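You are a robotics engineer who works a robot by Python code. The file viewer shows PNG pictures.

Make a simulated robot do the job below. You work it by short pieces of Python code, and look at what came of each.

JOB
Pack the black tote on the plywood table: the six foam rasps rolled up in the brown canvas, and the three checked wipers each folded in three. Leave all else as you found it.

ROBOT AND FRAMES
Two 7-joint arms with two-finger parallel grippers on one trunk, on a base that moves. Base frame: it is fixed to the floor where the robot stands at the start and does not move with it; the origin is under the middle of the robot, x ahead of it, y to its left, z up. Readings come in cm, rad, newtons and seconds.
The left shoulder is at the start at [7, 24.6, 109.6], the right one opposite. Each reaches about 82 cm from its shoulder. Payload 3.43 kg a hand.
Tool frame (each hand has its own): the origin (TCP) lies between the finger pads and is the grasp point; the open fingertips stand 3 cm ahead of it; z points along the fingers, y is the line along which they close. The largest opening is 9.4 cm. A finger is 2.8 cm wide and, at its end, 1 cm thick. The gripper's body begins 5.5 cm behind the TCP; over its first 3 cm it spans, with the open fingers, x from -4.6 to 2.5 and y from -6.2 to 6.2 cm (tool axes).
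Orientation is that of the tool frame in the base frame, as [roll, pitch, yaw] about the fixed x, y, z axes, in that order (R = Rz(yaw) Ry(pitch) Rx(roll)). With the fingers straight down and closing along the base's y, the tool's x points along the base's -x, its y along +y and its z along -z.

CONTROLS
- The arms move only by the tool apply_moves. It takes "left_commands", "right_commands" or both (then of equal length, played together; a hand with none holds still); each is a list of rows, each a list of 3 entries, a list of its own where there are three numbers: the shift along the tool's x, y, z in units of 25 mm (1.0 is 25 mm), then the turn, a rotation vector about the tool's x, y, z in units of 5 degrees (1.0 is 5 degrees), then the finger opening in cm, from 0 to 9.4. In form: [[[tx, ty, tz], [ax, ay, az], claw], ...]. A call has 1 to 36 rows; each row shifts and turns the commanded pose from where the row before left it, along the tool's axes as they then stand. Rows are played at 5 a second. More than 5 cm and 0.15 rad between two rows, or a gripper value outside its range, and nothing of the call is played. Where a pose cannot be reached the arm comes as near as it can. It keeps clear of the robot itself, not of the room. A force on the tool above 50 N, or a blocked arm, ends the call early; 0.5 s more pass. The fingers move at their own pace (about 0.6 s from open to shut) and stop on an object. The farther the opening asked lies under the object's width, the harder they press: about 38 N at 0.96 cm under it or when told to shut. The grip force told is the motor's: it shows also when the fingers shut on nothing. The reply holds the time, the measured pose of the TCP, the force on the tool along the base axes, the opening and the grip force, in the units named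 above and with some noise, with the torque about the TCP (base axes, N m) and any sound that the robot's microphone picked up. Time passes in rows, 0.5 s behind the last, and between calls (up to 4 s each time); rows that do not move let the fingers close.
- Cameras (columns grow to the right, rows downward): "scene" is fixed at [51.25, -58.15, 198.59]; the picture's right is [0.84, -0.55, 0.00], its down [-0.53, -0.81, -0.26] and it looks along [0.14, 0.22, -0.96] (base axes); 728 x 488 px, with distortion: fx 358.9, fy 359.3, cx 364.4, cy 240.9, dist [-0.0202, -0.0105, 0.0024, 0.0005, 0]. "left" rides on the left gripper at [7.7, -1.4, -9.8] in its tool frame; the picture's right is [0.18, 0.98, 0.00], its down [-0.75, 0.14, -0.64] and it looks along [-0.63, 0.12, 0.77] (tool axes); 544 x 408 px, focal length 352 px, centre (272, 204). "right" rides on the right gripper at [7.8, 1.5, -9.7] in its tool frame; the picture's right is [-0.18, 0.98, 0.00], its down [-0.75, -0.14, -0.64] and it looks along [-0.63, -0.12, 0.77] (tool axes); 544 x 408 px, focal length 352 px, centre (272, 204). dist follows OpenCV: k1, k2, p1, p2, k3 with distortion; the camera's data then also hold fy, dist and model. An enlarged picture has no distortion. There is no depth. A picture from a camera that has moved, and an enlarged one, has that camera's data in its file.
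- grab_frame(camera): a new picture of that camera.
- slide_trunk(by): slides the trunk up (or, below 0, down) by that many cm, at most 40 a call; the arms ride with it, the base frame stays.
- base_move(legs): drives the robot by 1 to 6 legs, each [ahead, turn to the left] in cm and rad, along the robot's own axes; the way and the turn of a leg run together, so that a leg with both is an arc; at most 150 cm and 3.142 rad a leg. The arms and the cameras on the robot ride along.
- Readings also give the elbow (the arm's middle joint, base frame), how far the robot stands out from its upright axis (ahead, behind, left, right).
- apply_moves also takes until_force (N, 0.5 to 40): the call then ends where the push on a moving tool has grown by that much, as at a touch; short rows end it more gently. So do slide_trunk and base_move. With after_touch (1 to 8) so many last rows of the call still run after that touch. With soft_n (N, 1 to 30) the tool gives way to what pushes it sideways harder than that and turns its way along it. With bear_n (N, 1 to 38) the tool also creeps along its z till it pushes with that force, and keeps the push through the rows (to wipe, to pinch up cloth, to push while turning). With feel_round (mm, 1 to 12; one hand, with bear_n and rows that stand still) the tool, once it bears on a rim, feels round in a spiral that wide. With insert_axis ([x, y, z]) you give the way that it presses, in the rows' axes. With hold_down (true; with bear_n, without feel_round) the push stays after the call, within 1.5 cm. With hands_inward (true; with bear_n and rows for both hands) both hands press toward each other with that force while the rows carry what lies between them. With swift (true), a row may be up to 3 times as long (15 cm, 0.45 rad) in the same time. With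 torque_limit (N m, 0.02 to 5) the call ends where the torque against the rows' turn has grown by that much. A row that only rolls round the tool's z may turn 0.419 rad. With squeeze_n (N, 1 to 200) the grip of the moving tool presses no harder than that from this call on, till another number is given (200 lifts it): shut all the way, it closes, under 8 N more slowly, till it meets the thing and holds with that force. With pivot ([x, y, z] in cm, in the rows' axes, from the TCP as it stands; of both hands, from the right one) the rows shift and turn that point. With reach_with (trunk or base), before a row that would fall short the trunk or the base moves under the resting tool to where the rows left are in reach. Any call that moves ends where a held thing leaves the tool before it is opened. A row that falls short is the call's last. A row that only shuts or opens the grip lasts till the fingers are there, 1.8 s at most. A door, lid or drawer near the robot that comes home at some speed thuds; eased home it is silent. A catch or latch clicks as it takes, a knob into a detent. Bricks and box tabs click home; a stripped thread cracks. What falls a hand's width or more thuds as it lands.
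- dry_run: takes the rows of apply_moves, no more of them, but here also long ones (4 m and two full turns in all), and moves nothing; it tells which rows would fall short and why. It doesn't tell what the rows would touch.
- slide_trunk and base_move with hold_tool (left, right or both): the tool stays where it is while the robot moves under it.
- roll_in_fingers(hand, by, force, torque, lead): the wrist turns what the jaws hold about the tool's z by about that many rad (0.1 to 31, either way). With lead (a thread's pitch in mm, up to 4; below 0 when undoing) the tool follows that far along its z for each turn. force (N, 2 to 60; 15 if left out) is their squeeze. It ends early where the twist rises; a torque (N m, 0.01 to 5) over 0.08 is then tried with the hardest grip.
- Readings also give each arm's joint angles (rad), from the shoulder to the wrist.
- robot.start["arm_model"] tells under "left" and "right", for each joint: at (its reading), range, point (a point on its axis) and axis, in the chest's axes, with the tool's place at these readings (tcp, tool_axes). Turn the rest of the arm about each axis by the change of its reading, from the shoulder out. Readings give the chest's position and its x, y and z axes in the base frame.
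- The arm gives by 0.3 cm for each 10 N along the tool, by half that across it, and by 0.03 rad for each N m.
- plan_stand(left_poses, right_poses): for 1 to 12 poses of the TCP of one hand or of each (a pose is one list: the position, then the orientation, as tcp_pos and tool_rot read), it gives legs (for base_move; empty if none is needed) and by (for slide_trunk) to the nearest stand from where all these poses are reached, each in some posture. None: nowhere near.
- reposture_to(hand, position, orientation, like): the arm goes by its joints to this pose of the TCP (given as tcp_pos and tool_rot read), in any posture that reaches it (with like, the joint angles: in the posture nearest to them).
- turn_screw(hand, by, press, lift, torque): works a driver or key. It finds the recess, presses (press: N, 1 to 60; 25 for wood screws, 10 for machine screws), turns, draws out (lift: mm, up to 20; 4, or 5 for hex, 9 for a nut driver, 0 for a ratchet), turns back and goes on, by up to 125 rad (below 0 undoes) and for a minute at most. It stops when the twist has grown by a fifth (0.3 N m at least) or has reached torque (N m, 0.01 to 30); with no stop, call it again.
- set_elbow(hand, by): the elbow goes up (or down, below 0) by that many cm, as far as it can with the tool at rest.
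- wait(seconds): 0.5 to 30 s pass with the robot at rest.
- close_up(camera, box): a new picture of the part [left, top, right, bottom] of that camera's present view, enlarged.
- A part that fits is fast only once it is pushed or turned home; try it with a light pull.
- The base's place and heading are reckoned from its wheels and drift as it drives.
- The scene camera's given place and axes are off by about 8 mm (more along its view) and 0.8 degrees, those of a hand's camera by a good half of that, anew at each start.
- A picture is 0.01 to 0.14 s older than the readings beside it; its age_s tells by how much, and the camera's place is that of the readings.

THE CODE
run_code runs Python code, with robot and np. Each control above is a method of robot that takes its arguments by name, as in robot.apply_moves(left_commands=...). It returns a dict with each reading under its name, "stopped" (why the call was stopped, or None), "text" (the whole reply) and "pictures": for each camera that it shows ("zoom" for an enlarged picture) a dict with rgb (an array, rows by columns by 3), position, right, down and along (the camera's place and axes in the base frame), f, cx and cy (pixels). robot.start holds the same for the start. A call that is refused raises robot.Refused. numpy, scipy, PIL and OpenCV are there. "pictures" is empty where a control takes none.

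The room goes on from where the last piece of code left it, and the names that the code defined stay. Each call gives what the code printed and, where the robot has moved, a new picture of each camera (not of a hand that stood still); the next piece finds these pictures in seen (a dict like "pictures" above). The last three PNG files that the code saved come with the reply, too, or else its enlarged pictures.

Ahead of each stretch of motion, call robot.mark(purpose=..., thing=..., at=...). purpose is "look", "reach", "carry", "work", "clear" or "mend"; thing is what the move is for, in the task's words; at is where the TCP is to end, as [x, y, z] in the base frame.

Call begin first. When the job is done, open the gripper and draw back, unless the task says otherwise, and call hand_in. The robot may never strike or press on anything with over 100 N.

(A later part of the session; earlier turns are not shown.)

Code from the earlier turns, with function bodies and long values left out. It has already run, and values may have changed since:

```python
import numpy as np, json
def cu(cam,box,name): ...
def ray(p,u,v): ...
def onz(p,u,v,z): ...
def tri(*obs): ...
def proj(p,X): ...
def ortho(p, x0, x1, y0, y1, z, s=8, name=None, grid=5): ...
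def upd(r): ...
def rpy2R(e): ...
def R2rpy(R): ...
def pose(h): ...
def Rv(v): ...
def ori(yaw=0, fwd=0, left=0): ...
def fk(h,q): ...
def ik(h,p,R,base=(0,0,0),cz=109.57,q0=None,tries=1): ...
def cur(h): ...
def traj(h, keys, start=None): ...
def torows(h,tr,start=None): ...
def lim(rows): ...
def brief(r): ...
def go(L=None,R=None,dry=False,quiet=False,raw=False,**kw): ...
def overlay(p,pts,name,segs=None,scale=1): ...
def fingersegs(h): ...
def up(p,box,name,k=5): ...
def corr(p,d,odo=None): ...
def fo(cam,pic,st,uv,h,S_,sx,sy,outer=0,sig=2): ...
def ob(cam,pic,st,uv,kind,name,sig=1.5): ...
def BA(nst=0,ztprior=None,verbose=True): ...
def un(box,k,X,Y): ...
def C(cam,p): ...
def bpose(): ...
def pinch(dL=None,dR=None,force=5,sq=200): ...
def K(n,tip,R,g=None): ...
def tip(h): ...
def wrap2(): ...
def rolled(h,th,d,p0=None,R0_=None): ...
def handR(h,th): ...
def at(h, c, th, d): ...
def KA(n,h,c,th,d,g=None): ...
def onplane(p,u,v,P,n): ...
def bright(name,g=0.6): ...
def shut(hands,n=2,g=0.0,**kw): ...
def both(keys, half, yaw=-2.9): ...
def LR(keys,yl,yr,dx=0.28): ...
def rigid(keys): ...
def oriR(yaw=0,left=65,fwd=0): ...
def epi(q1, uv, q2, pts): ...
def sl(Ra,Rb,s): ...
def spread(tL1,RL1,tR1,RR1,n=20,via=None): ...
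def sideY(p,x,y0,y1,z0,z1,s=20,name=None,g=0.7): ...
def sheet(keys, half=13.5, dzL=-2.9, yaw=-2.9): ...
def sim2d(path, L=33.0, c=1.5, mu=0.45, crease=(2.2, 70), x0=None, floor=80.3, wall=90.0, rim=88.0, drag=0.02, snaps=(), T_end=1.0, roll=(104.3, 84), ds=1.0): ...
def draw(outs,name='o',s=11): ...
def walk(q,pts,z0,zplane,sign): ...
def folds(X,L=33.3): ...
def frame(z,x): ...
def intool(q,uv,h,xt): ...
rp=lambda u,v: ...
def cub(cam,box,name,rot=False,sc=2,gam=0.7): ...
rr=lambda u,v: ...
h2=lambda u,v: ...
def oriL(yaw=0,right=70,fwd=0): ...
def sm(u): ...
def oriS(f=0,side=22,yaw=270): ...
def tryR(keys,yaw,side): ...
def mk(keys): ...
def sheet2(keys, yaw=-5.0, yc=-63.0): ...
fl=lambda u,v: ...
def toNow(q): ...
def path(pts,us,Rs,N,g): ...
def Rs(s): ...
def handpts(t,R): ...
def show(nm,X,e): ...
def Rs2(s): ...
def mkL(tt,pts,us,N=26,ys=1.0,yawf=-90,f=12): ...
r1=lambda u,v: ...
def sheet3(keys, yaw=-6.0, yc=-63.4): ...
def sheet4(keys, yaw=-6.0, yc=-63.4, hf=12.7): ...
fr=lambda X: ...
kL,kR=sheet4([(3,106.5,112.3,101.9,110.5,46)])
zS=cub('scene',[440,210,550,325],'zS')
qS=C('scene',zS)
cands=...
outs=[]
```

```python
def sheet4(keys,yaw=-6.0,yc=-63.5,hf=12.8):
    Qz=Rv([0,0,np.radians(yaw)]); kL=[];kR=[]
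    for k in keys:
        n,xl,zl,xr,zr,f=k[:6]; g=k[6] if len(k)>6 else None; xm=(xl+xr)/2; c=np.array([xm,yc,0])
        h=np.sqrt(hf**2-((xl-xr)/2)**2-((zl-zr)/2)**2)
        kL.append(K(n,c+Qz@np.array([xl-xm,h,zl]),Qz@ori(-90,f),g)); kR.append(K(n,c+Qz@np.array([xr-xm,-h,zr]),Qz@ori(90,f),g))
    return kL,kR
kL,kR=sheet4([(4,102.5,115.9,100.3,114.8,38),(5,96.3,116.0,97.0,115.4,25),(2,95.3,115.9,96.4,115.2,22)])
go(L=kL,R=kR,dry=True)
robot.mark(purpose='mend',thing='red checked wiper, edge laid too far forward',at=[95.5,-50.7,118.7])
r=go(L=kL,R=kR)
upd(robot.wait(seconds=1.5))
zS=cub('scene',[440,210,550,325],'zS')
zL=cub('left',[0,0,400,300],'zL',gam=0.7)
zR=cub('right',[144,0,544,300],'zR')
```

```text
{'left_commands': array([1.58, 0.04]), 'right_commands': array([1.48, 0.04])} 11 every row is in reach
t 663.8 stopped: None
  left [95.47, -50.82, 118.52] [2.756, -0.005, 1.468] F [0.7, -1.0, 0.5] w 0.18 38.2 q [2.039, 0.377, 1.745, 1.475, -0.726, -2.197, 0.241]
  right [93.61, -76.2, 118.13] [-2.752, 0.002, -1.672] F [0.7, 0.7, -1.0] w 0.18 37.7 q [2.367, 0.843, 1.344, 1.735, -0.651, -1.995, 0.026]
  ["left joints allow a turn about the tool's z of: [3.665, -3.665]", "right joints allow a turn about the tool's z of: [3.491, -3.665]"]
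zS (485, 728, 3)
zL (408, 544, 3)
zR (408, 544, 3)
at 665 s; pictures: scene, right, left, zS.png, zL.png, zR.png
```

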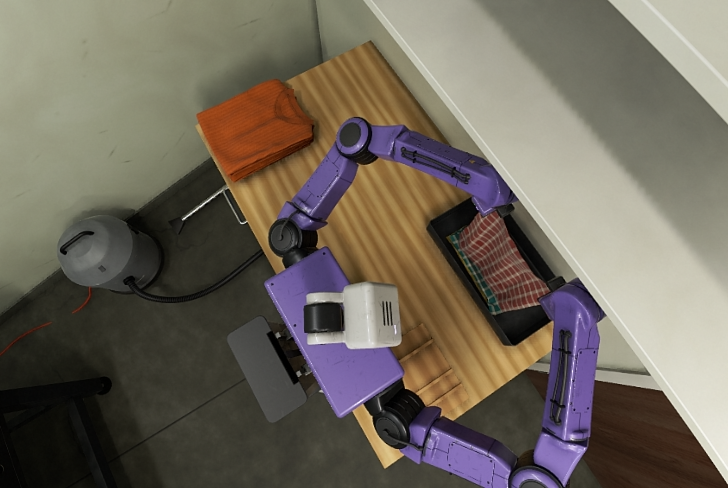

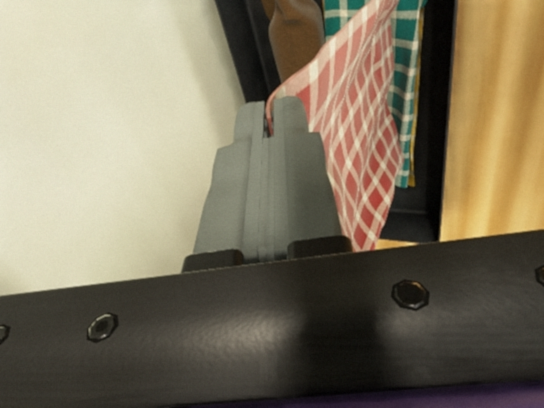

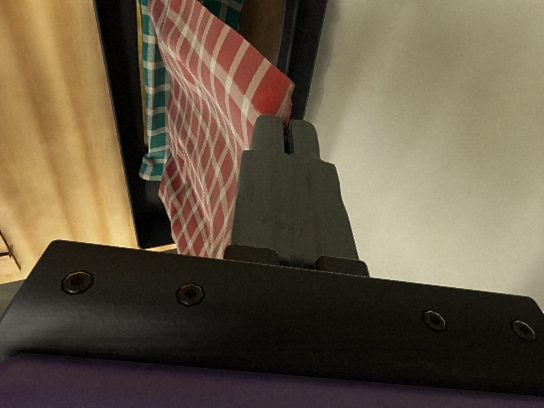

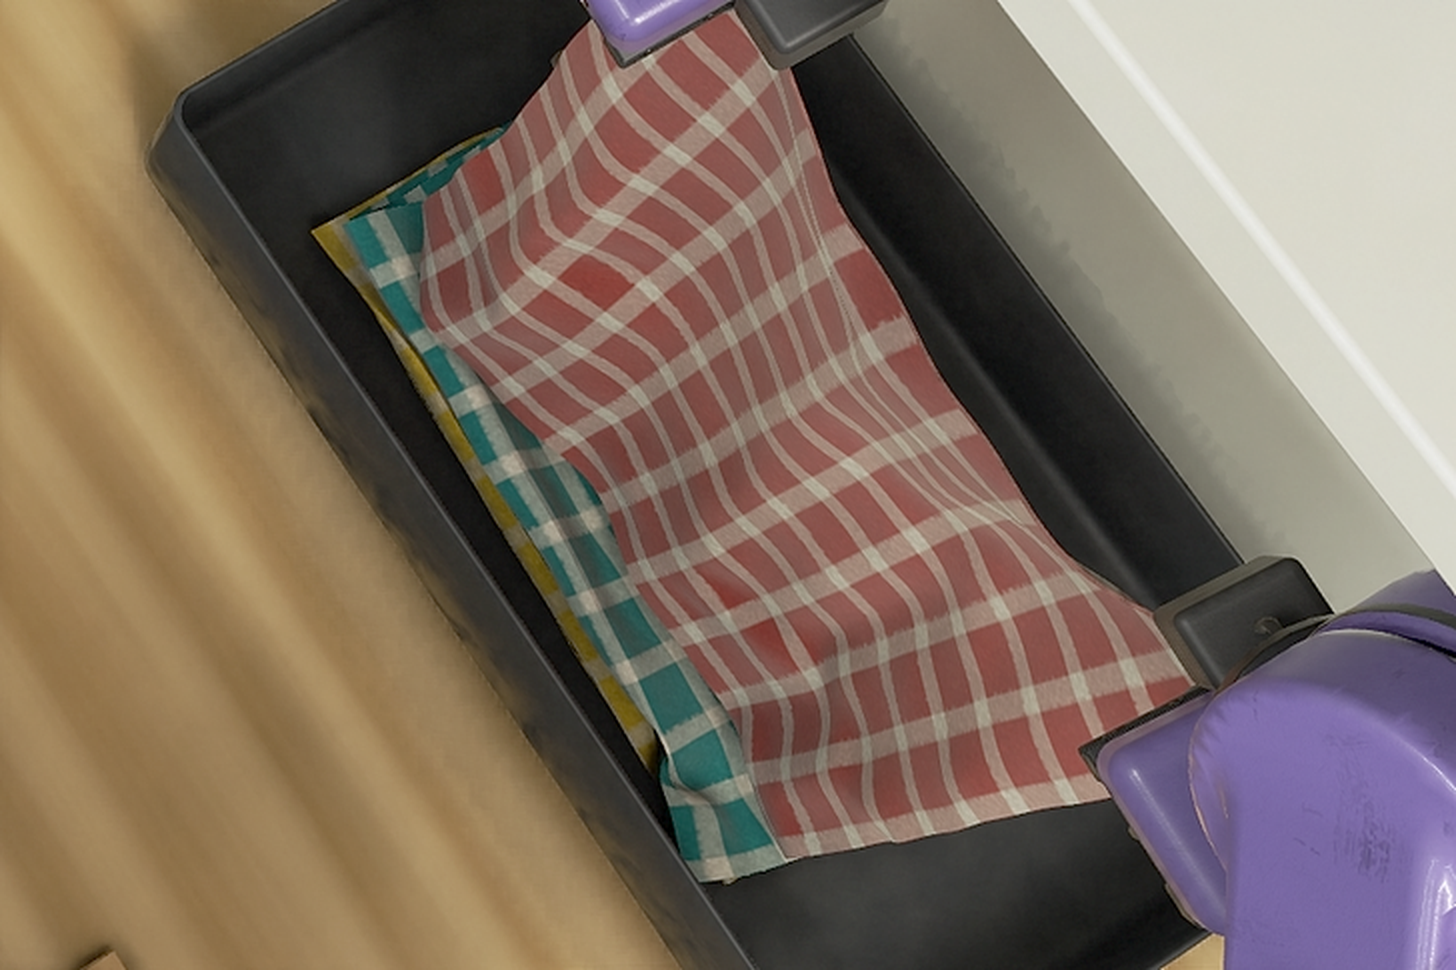

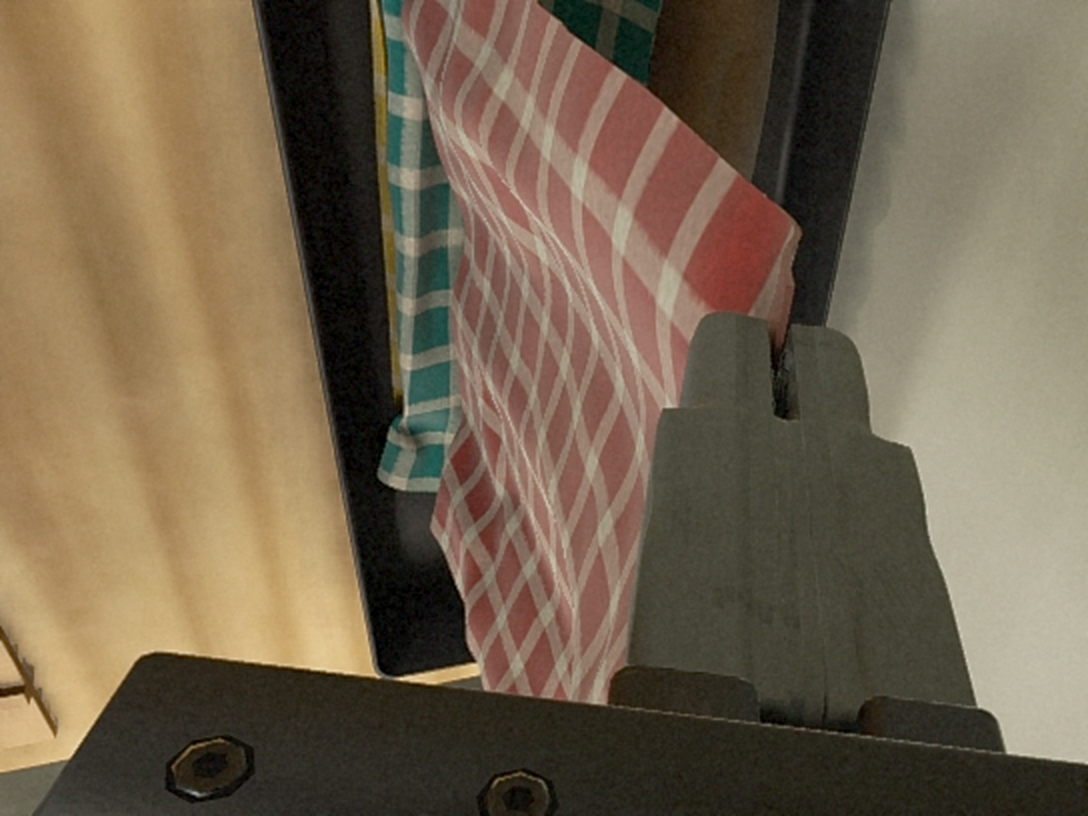

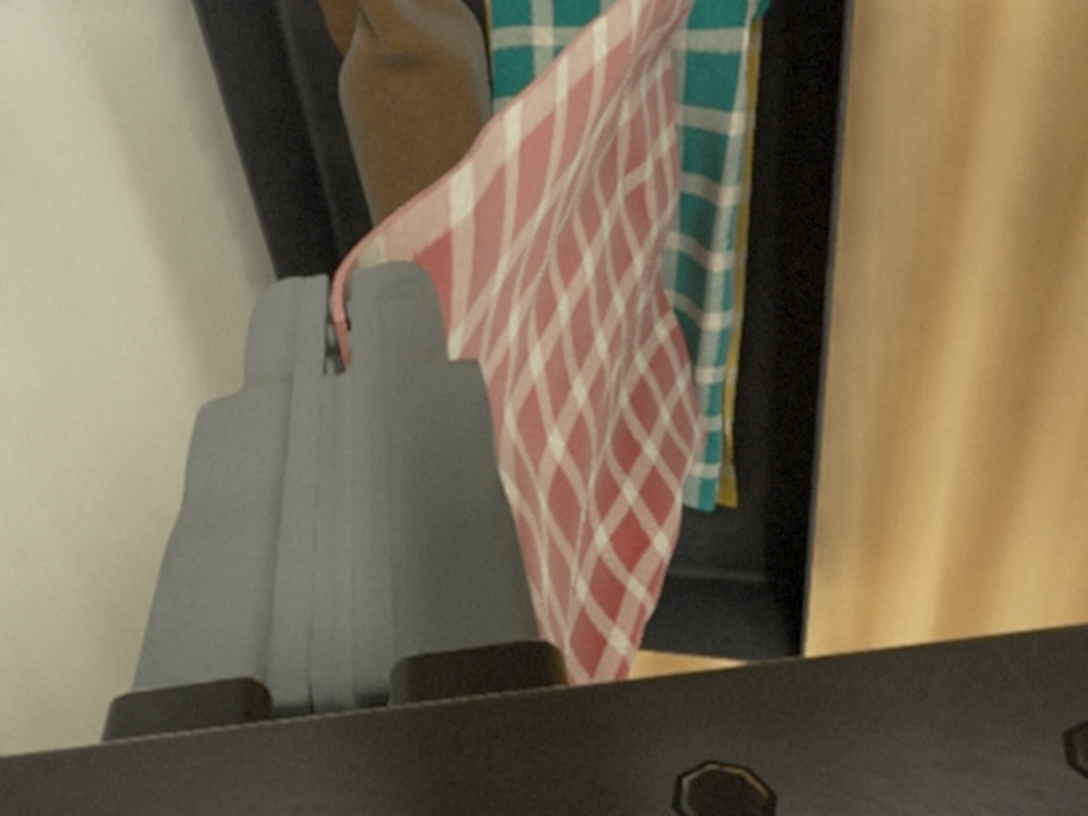

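```python
qS=C('scene',zS); qL=C('left',zL); qR=C('right',zR)
print('P',fr(tri((qS,*h2(787,858)),(qL,*h2(430,527)))[0]))
E=[(422,205),(420,275),(432,335),(490,390),(545,440),(600,495),(630,570),(675,635),(722,700),(752,775),(787,858)]
for uv in E:
    X,e,w=epi(qS,h2(*uv),qR,[h2(*a) for a in [(670,60),(680,130),(678,200),(664,260),(672,310),(690,365),(700,425),(692,470)]])
    print(uv,fr(onz(qS,*h2(*uv),84.5)),fr(X),e,(w*2).round())
zL2=cub('left',[110,0,230,90],'zL2',gam=0.7)
zS2=cub('scene',[455,218,509,254],'zS2')
```

```text
P [ 94.3 -13.5  86.1]
(422, 205) [96.2 13.7 84.5] [95.8 13.5 82.6] 1.17 [692. 470.]
(420, 275) [94.6 11.5 84.5] [94.6 11.5 84.4] 0.03 [692. 470.]
(432, 335) [93.8  9.3 84.5] [94.8  9.4 81.8] 0.0 [697. 408.]
(490, 390) [94.6  6.4 84.5] [94.9  6.4 83.7] 0.0 [692. 375.]
(545, 440) [95.5  3.6 84.5] [95.6  3.6 84.3] 0.0 [679. 331.]
(600, 495) [96.2  0.8 84.5] [96.1  0.8 84.8] 0.0 [667. 279.]
(630, 570) [95.7 -2.1 84.5] [95.9 -2.2 83.9] 0.0 [677. 204.]
(675, 635) [95.8 -5.  84.5] [95.8 -5.  84.7] 0.01 [680. 142.]
(722, 700) [96.1 -7.9 84.5] [96.3 -7.9 84. ] 0.03 [670.  60.]
(752, 775) [ 95.6 -10.7  84.5] [94.8 -9.7 88.7] 1.04 [670.  60.]
(787, 858) [ 95.  -13.8  84.5] [ 93.2 -11.5  94. ] 2.03 [670.  60.]
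zL2 (408, 544, 3)
zS2 (485, 728, 3)
at 665 s; pictures: zL2.png, zS2.png
```

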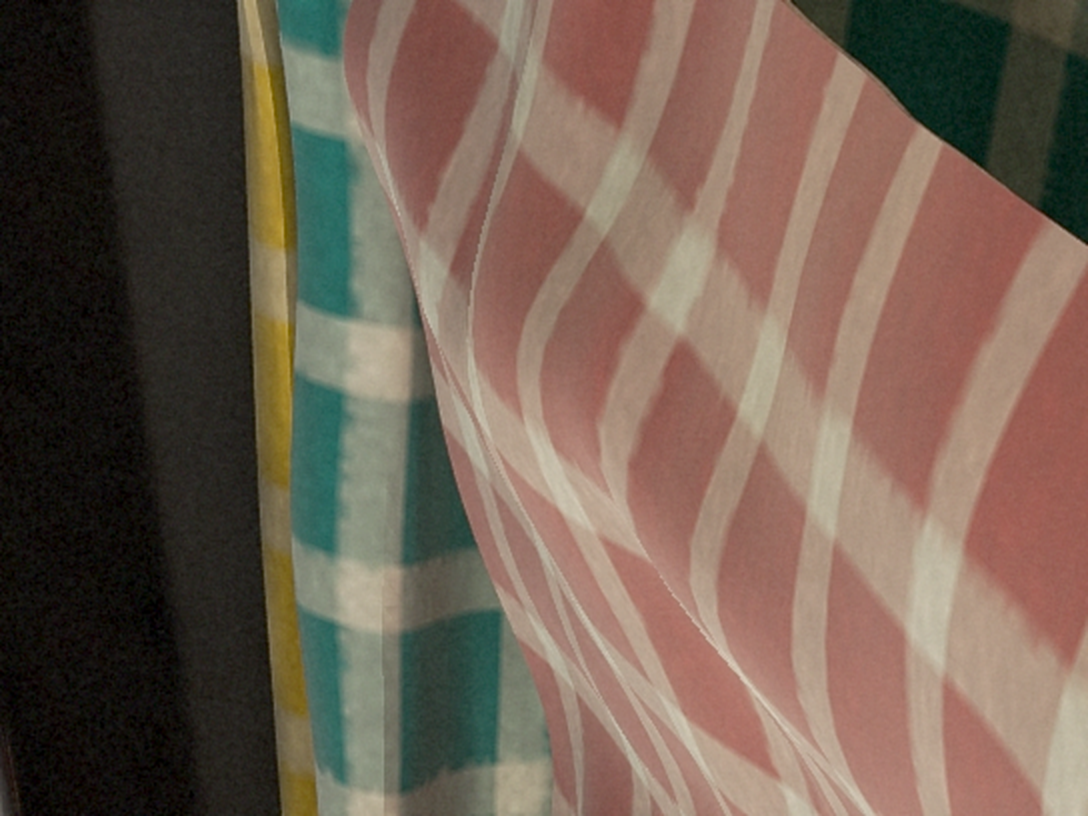

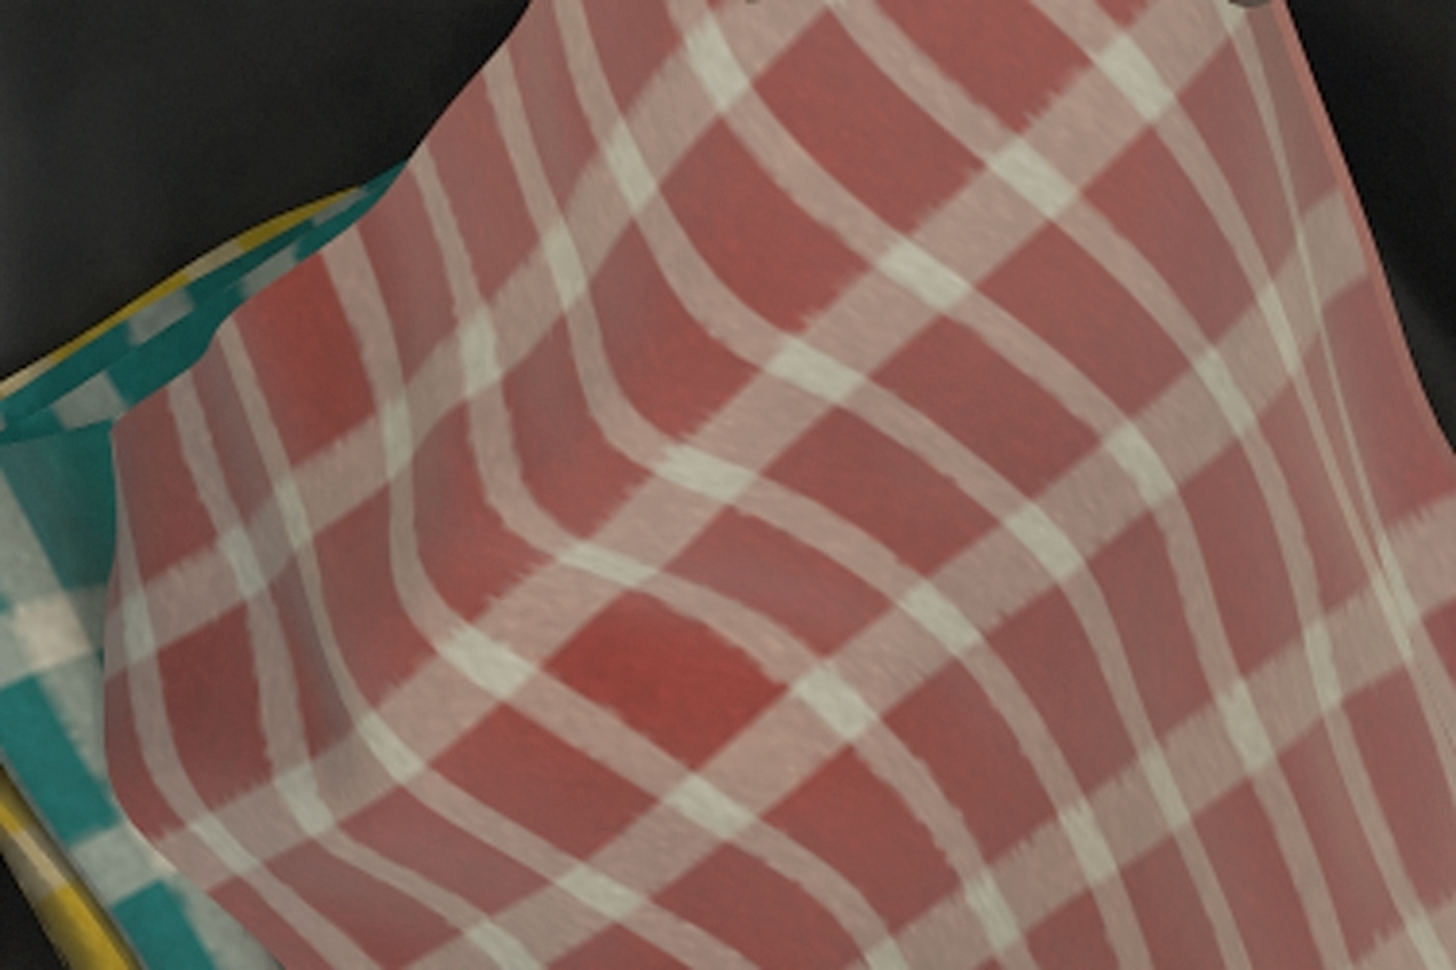

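```python
kL,kR=sheet4([(2,95.6,115.1,96.7,114.4,22),(5,99.4,113.6,100.2,113.0,22),(3,101.2,111.5,101.7,111.2,21)])
robot.mark(purpose='work',thing='red checked wiper, fold in three in the tote',at=[105,-50.5,87.5])
r=go(L=kL,R=kR)
zS=cub('scene',[440,210,550,325],'zS')
zL=cub('left',[0,0,400,300],'zL',gam=0.7)
zR=cub('right',[144,0,544,300],'zR')
```

```text
t 667.8 stopped: None
  left [101.39, -50.87, 114.15] [2.768, -0.002, 1.468] F [-0.2, -0.9, 0.9] w 0.18 37.9 q [1.881, 0.311, 1.789, 1.312, -0.923, -2.142, 0.086]
  right [99.04, -76.13, 114.14] [-2.773, -0.002, -1.672] F [0.0, 0.2, -0.7] w 0.18 38.1 q [2.218, 0.763, 1.347, 1.592, -0.78, -1.897, -0.087]
  ["left joints allow a turn about the tool's z of: [3.491, -3.84]", "right joints allow a turn about the tool's z of: [4.363, -3.491]"]
zS (485, 728, 3)
zL (408, 544, 3)
zR (408, 544, 3)
at 668 s; pictures: scene, right, left, zS.png, zL.png, zR.png
```

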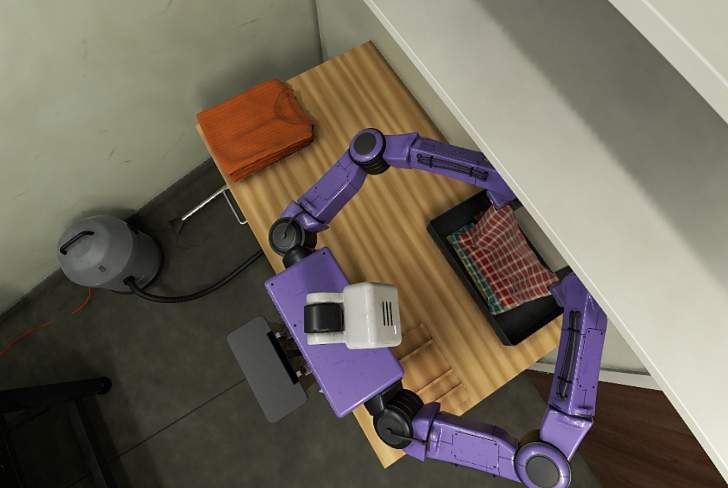

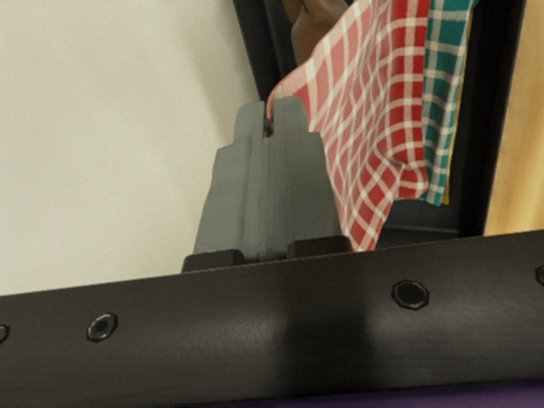

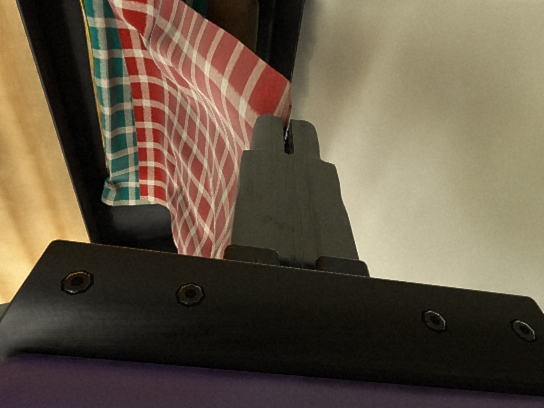

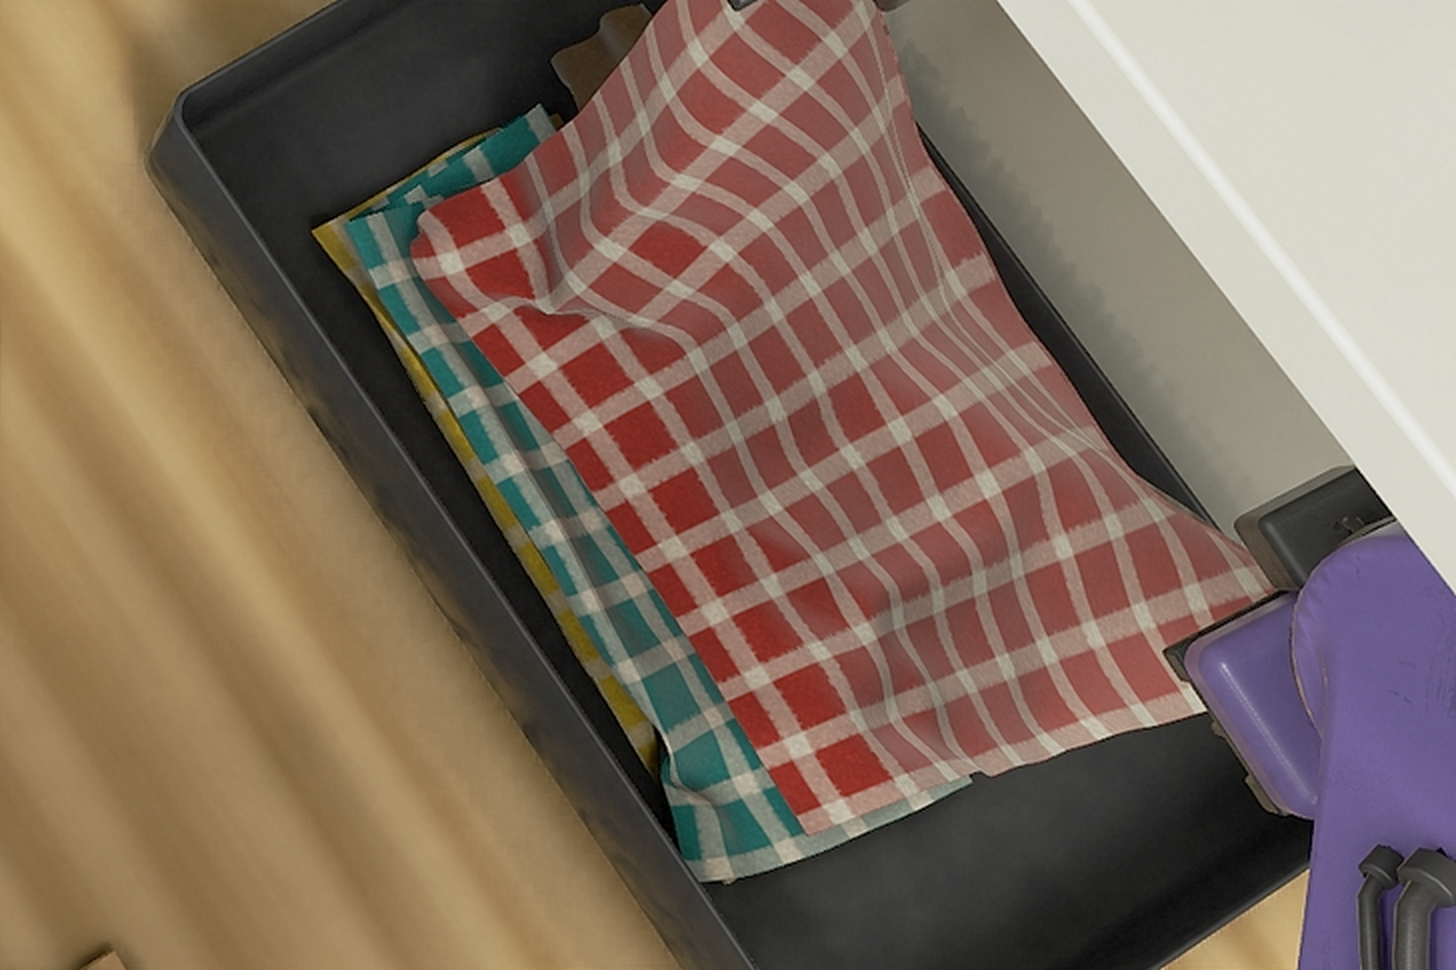

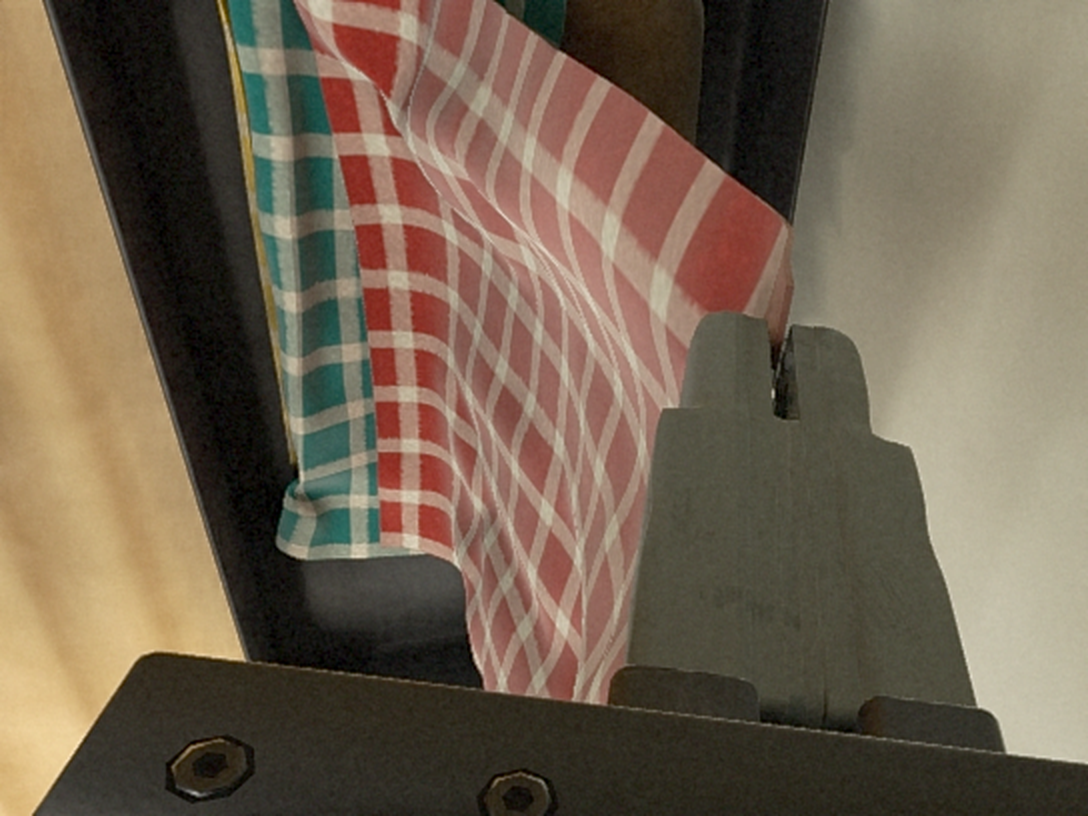

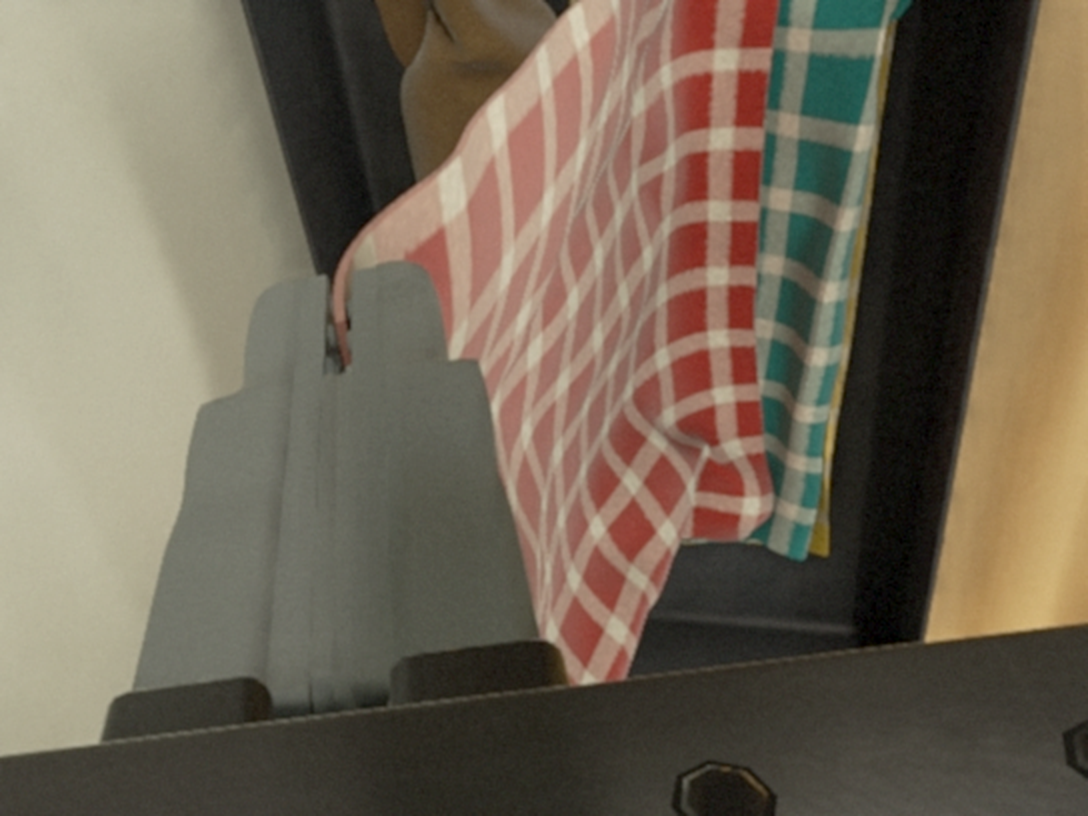

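```python
qS=C('scene',zS); qL=C('left',zL); qR=C('right',zR)
print([fr(onz(qS,*h2(*uv),82.8)).tolist() for uv in [(415,250),(462,322),(505,385),(555,435),(597,498),(640,565),(683,628),(722,690),(760,757),(808,835)]])
for a,b in [((808,835),(380,545)),((797,745),(410,497)),((757,675),(408,447)),((712,612),(407,395)),((675,550),(403,340)),((632,487),(398,280)),((588,422),(390,215))]: print(fr(tri((qS,*h2(*a)),(qL,*h2(*b)))[0]))
base=[(0,95.8,115.5,22),(2,96.1,114.8,22),(5,99.8,113.3,22),(3,101.4,111.3,21),(3,101.4,111.3,21)]
cands={
'a':[(3,104.6,107.4,20),(2,106.0,104.6,19),(2,105.0,102.6,17),(6,96.6,95.8,10),(2,95.2,94.4,8),(2,95.5,93.0,5),(4,99.6,89.4,-4),(4,103.8,85.6,-14)],
'b':[(3,105.0,107.2,20),(2,106.6,104.2,19),(2,105.6,102.2,17),(6,96.6,95.6,10),(2,95.2,94.2,8),(2,95.5,92.8,5),(4,99.6,89.4,-4),(4,103.8,85.6,-14)],
'c':[(3,105.0,107.0,20),(2,106.6,103.6,19),(2,105.6,101.6,17),(6,97.2,95.2,10),(2,95.8,93.8,8),(2,96.1,92.5,5),(4,100.0,89.2,-4),(4,104.4,85.6,-14)]}
outs=[]
for k,keys in cands.items():
    P=mk(base+keys); o=sim2d(P,L=31.3,crease=None,floor=82.5,mu=0.6,roll=(104.6,84.0),snaps=[P[i][0] for i in(4,6,9,10,11)]); outs.append(o); print(k,o[0][-1].round(1),folds(o[-1],31.3))
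draw(outs,'o',s=13)
```

```text
[[95.7, 12.5, 82.8], [95.8, 9.2, 82.8], [95.9, 6.2, 82.8], [96.6, 3.6, 82.8], [96.7, 0.7, 82.8], [96.8, -2.3, 82.8], [96.9, -5.1, 82.8], [97.0, -7.8, 82.8], [96.9, -10.6, 82.8], [96.9, -13.8, 82.8]]
[ 97.1 -13.9  82. ]
[ 98.7 -11.1  82. ]
[98.7 -8.1 82. ]
[98.7 -5.3 81.7]
[98.7 -2.6 81.6]
[98.6  0.3 81.5]
[98.4  3.3 81.8]
a [97.1 82.6] {'edge': np.float64(96.6), 'far': (np.float64(105.2), np.float64(9.1)), 'near': (np.float64(94.7), np.float64(12.3)), 'top': np.float64(105.0)}
b [97.1 82.6] {'edge': np.float64(96.6), 'far': (np.float64(105.3), np.float64(9.1)), 'near': (np.float64(94.8), np.float64(12.3)), 'top': np.float64(105.0)}
c [97.1 82.6] {'edge': np.float64(96.2), 'far': (np.float64(105.4), np.float64(10.1)), 'near': (np.float64(95.6), np.float64(11.3)), 'top': np.float64(105.6)}
at 668 s; pictures: o.png
```

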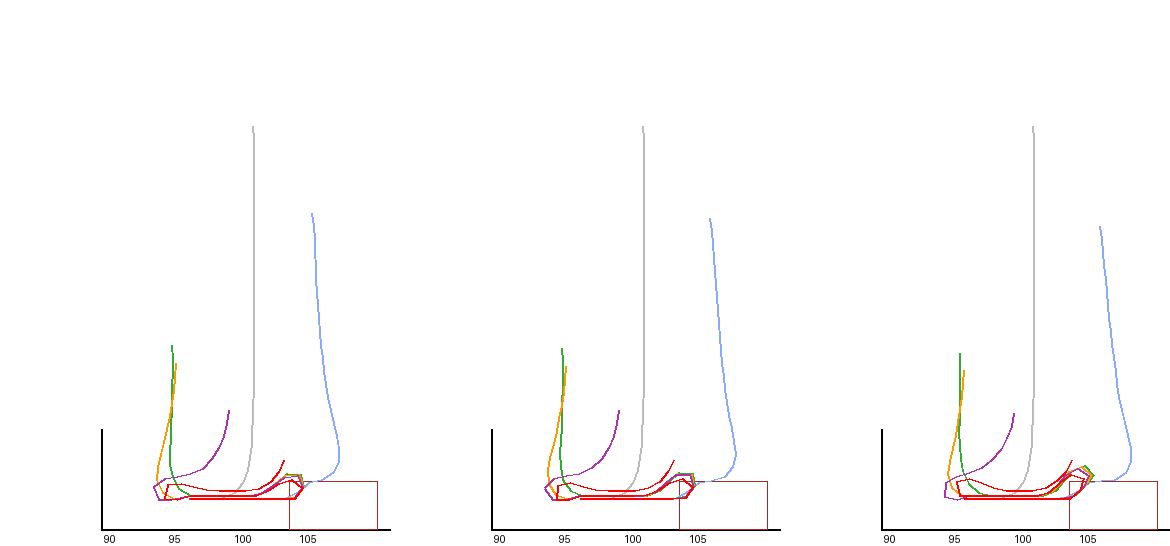

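```python
base=[(0,95.6,115.0,22),(2,95.9,114.3,22),(5,99.6,112.9,22),(3,101.4,111.3,21),(3,101.4,111.3,21)]
cands={
'a':[(3,105.0,106.8,20),(2,106.8,103.0,19),(2,106.0,100.6,17),(6,97.6,94.4,10),(2,96.2,93.0,8),(2,96.5,91.7,5),(4,100.4,88.6,-4),(4,104.8,85.4,-14)],
'b':[(3,105.0,106.8,20),(2,107.2,103.0,19),(2,106.6,100.4,17),(6,98.0,94.0,10),(2,96.6,92.6,8),(2,96.9,91.3,5),(4,100.8,88.4,-4),(4,105.0,85.4,-14)],
'c':[(3,105.0,106.8,20),(2,106.6,103.2,19),(2,106.0,100.4,17),(6,98.0,93.8,10),(2,96.4,92.4,8),(2,96.7,91.2,5),(4,100.6,88.4,-4),(4,105.0,85.4,-14)]}
outs=[]
for k,keys in cands.items():
    P=mk(base+keys); o=sim2d(P,L=31.3,crease=None,floor=81.8,mu=0.6,roll=(104.6,83.8),ds=0.8,snaps=[P[i][0] for i in(4,6,9,10,11)]); outs.append(o); print(k,o[0][-1].round(1),folds(o[-1],31.3))
draw(outs,'o',s=13)
```

```text
a [97.6 81.9] {'edge': np.float64(96.5), 'far': (np.float64(105.8), np.float64(10.4)), 'near': (np.float64(96.6), np.float64(11.6)), 'top': np.float64(106.0)}
b [97.6 81.9] {'edge': np.float64(96.8), 'far': (np.float64(107.2), np.float64(11.2)), 'near': (np.float64(98.1), np.float64(10.0)), 'top': np.float64(106.2)}
c [97.6 81.9] {'edge': np.float64(96.8), 'far': (np.float64(107.2), np.float64(11.2)), 'near': (np.float64(98.1), np.float64(10.0)), 'top': np.float64(106.2)}
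at 668 s; pictures: o.png
```

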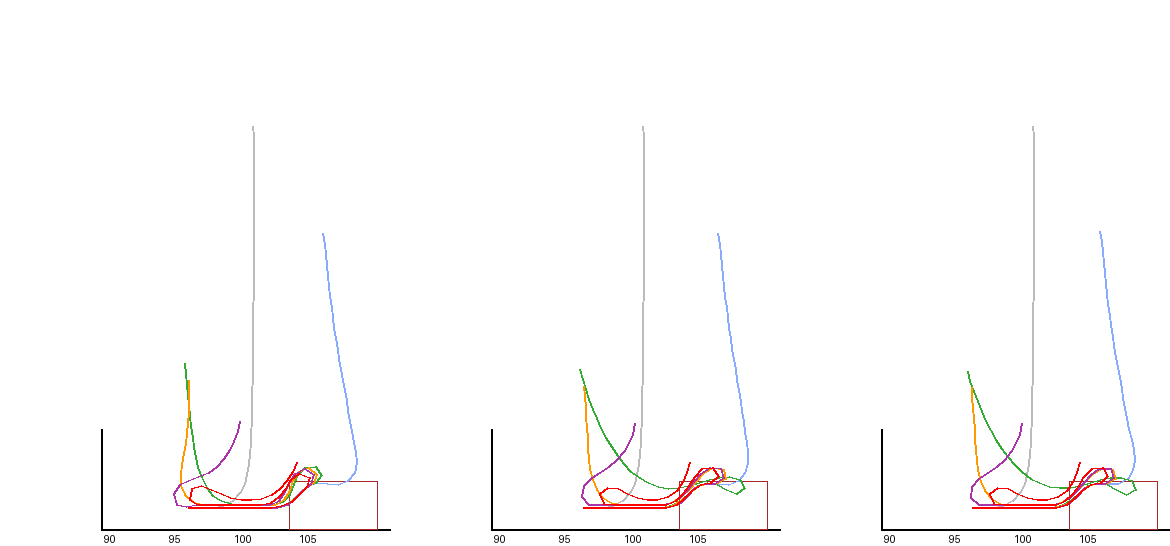

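```python
kL,kR=sheet4([(3,104.8,106.9,105.1,106.8,20),(2,106.5,103.1,106.9,103.0,19),(2,105.8,100.6,106.2,100.5,17),(6,97.5,94.5,97.8,94.4,10),(2,96.0,93.2,96.4,93.1,8)],hf=12.8)
go(L=kL,R=kR,dry=True)
r=go(L=kL,R=kR)
zS=cub('scene',[440,205,560,325],'zS')
zL=cub('left',[100,0,500,300],'zL',gam=0.7)
zR=cub('right',[44,0,444,300],'zR')
```

```text
{'left_commands': array([2.25, 0.02]), 'right_commands': array([2.27, 0.02])} 15 every row is in reach
t 671.9 stopped: None
  left [96.86, -50.81, 96.0] [3.002, 0.0, 1.468] F [-0.1, -0.3, 0.6] w 0.18 38.3 q [1.609, 0.417, 1.663, 1.566, -1.012, -1.969, 0.14]
  right [94.35, -76.18, 96.17] [-2.997, 0.002, -1.674] F [0.2, 0.3, -0.8] w 0.18 37.6 q [1.997, 0.892, 1.215, 1.855, -0.937, -1.681, -0.065]
  ["left joints allow a turn about the tool's z of: [3.491, -3.84]", "right joints allow a turn about the tool's z of: [4.363, -3.142]"]
zS (485, 728, 3)
zL (408, 544, 3)
zR (408, 544, 3)
at 672 s; pictures: scene, right, left, zS.png, zL.png, zR.png
```

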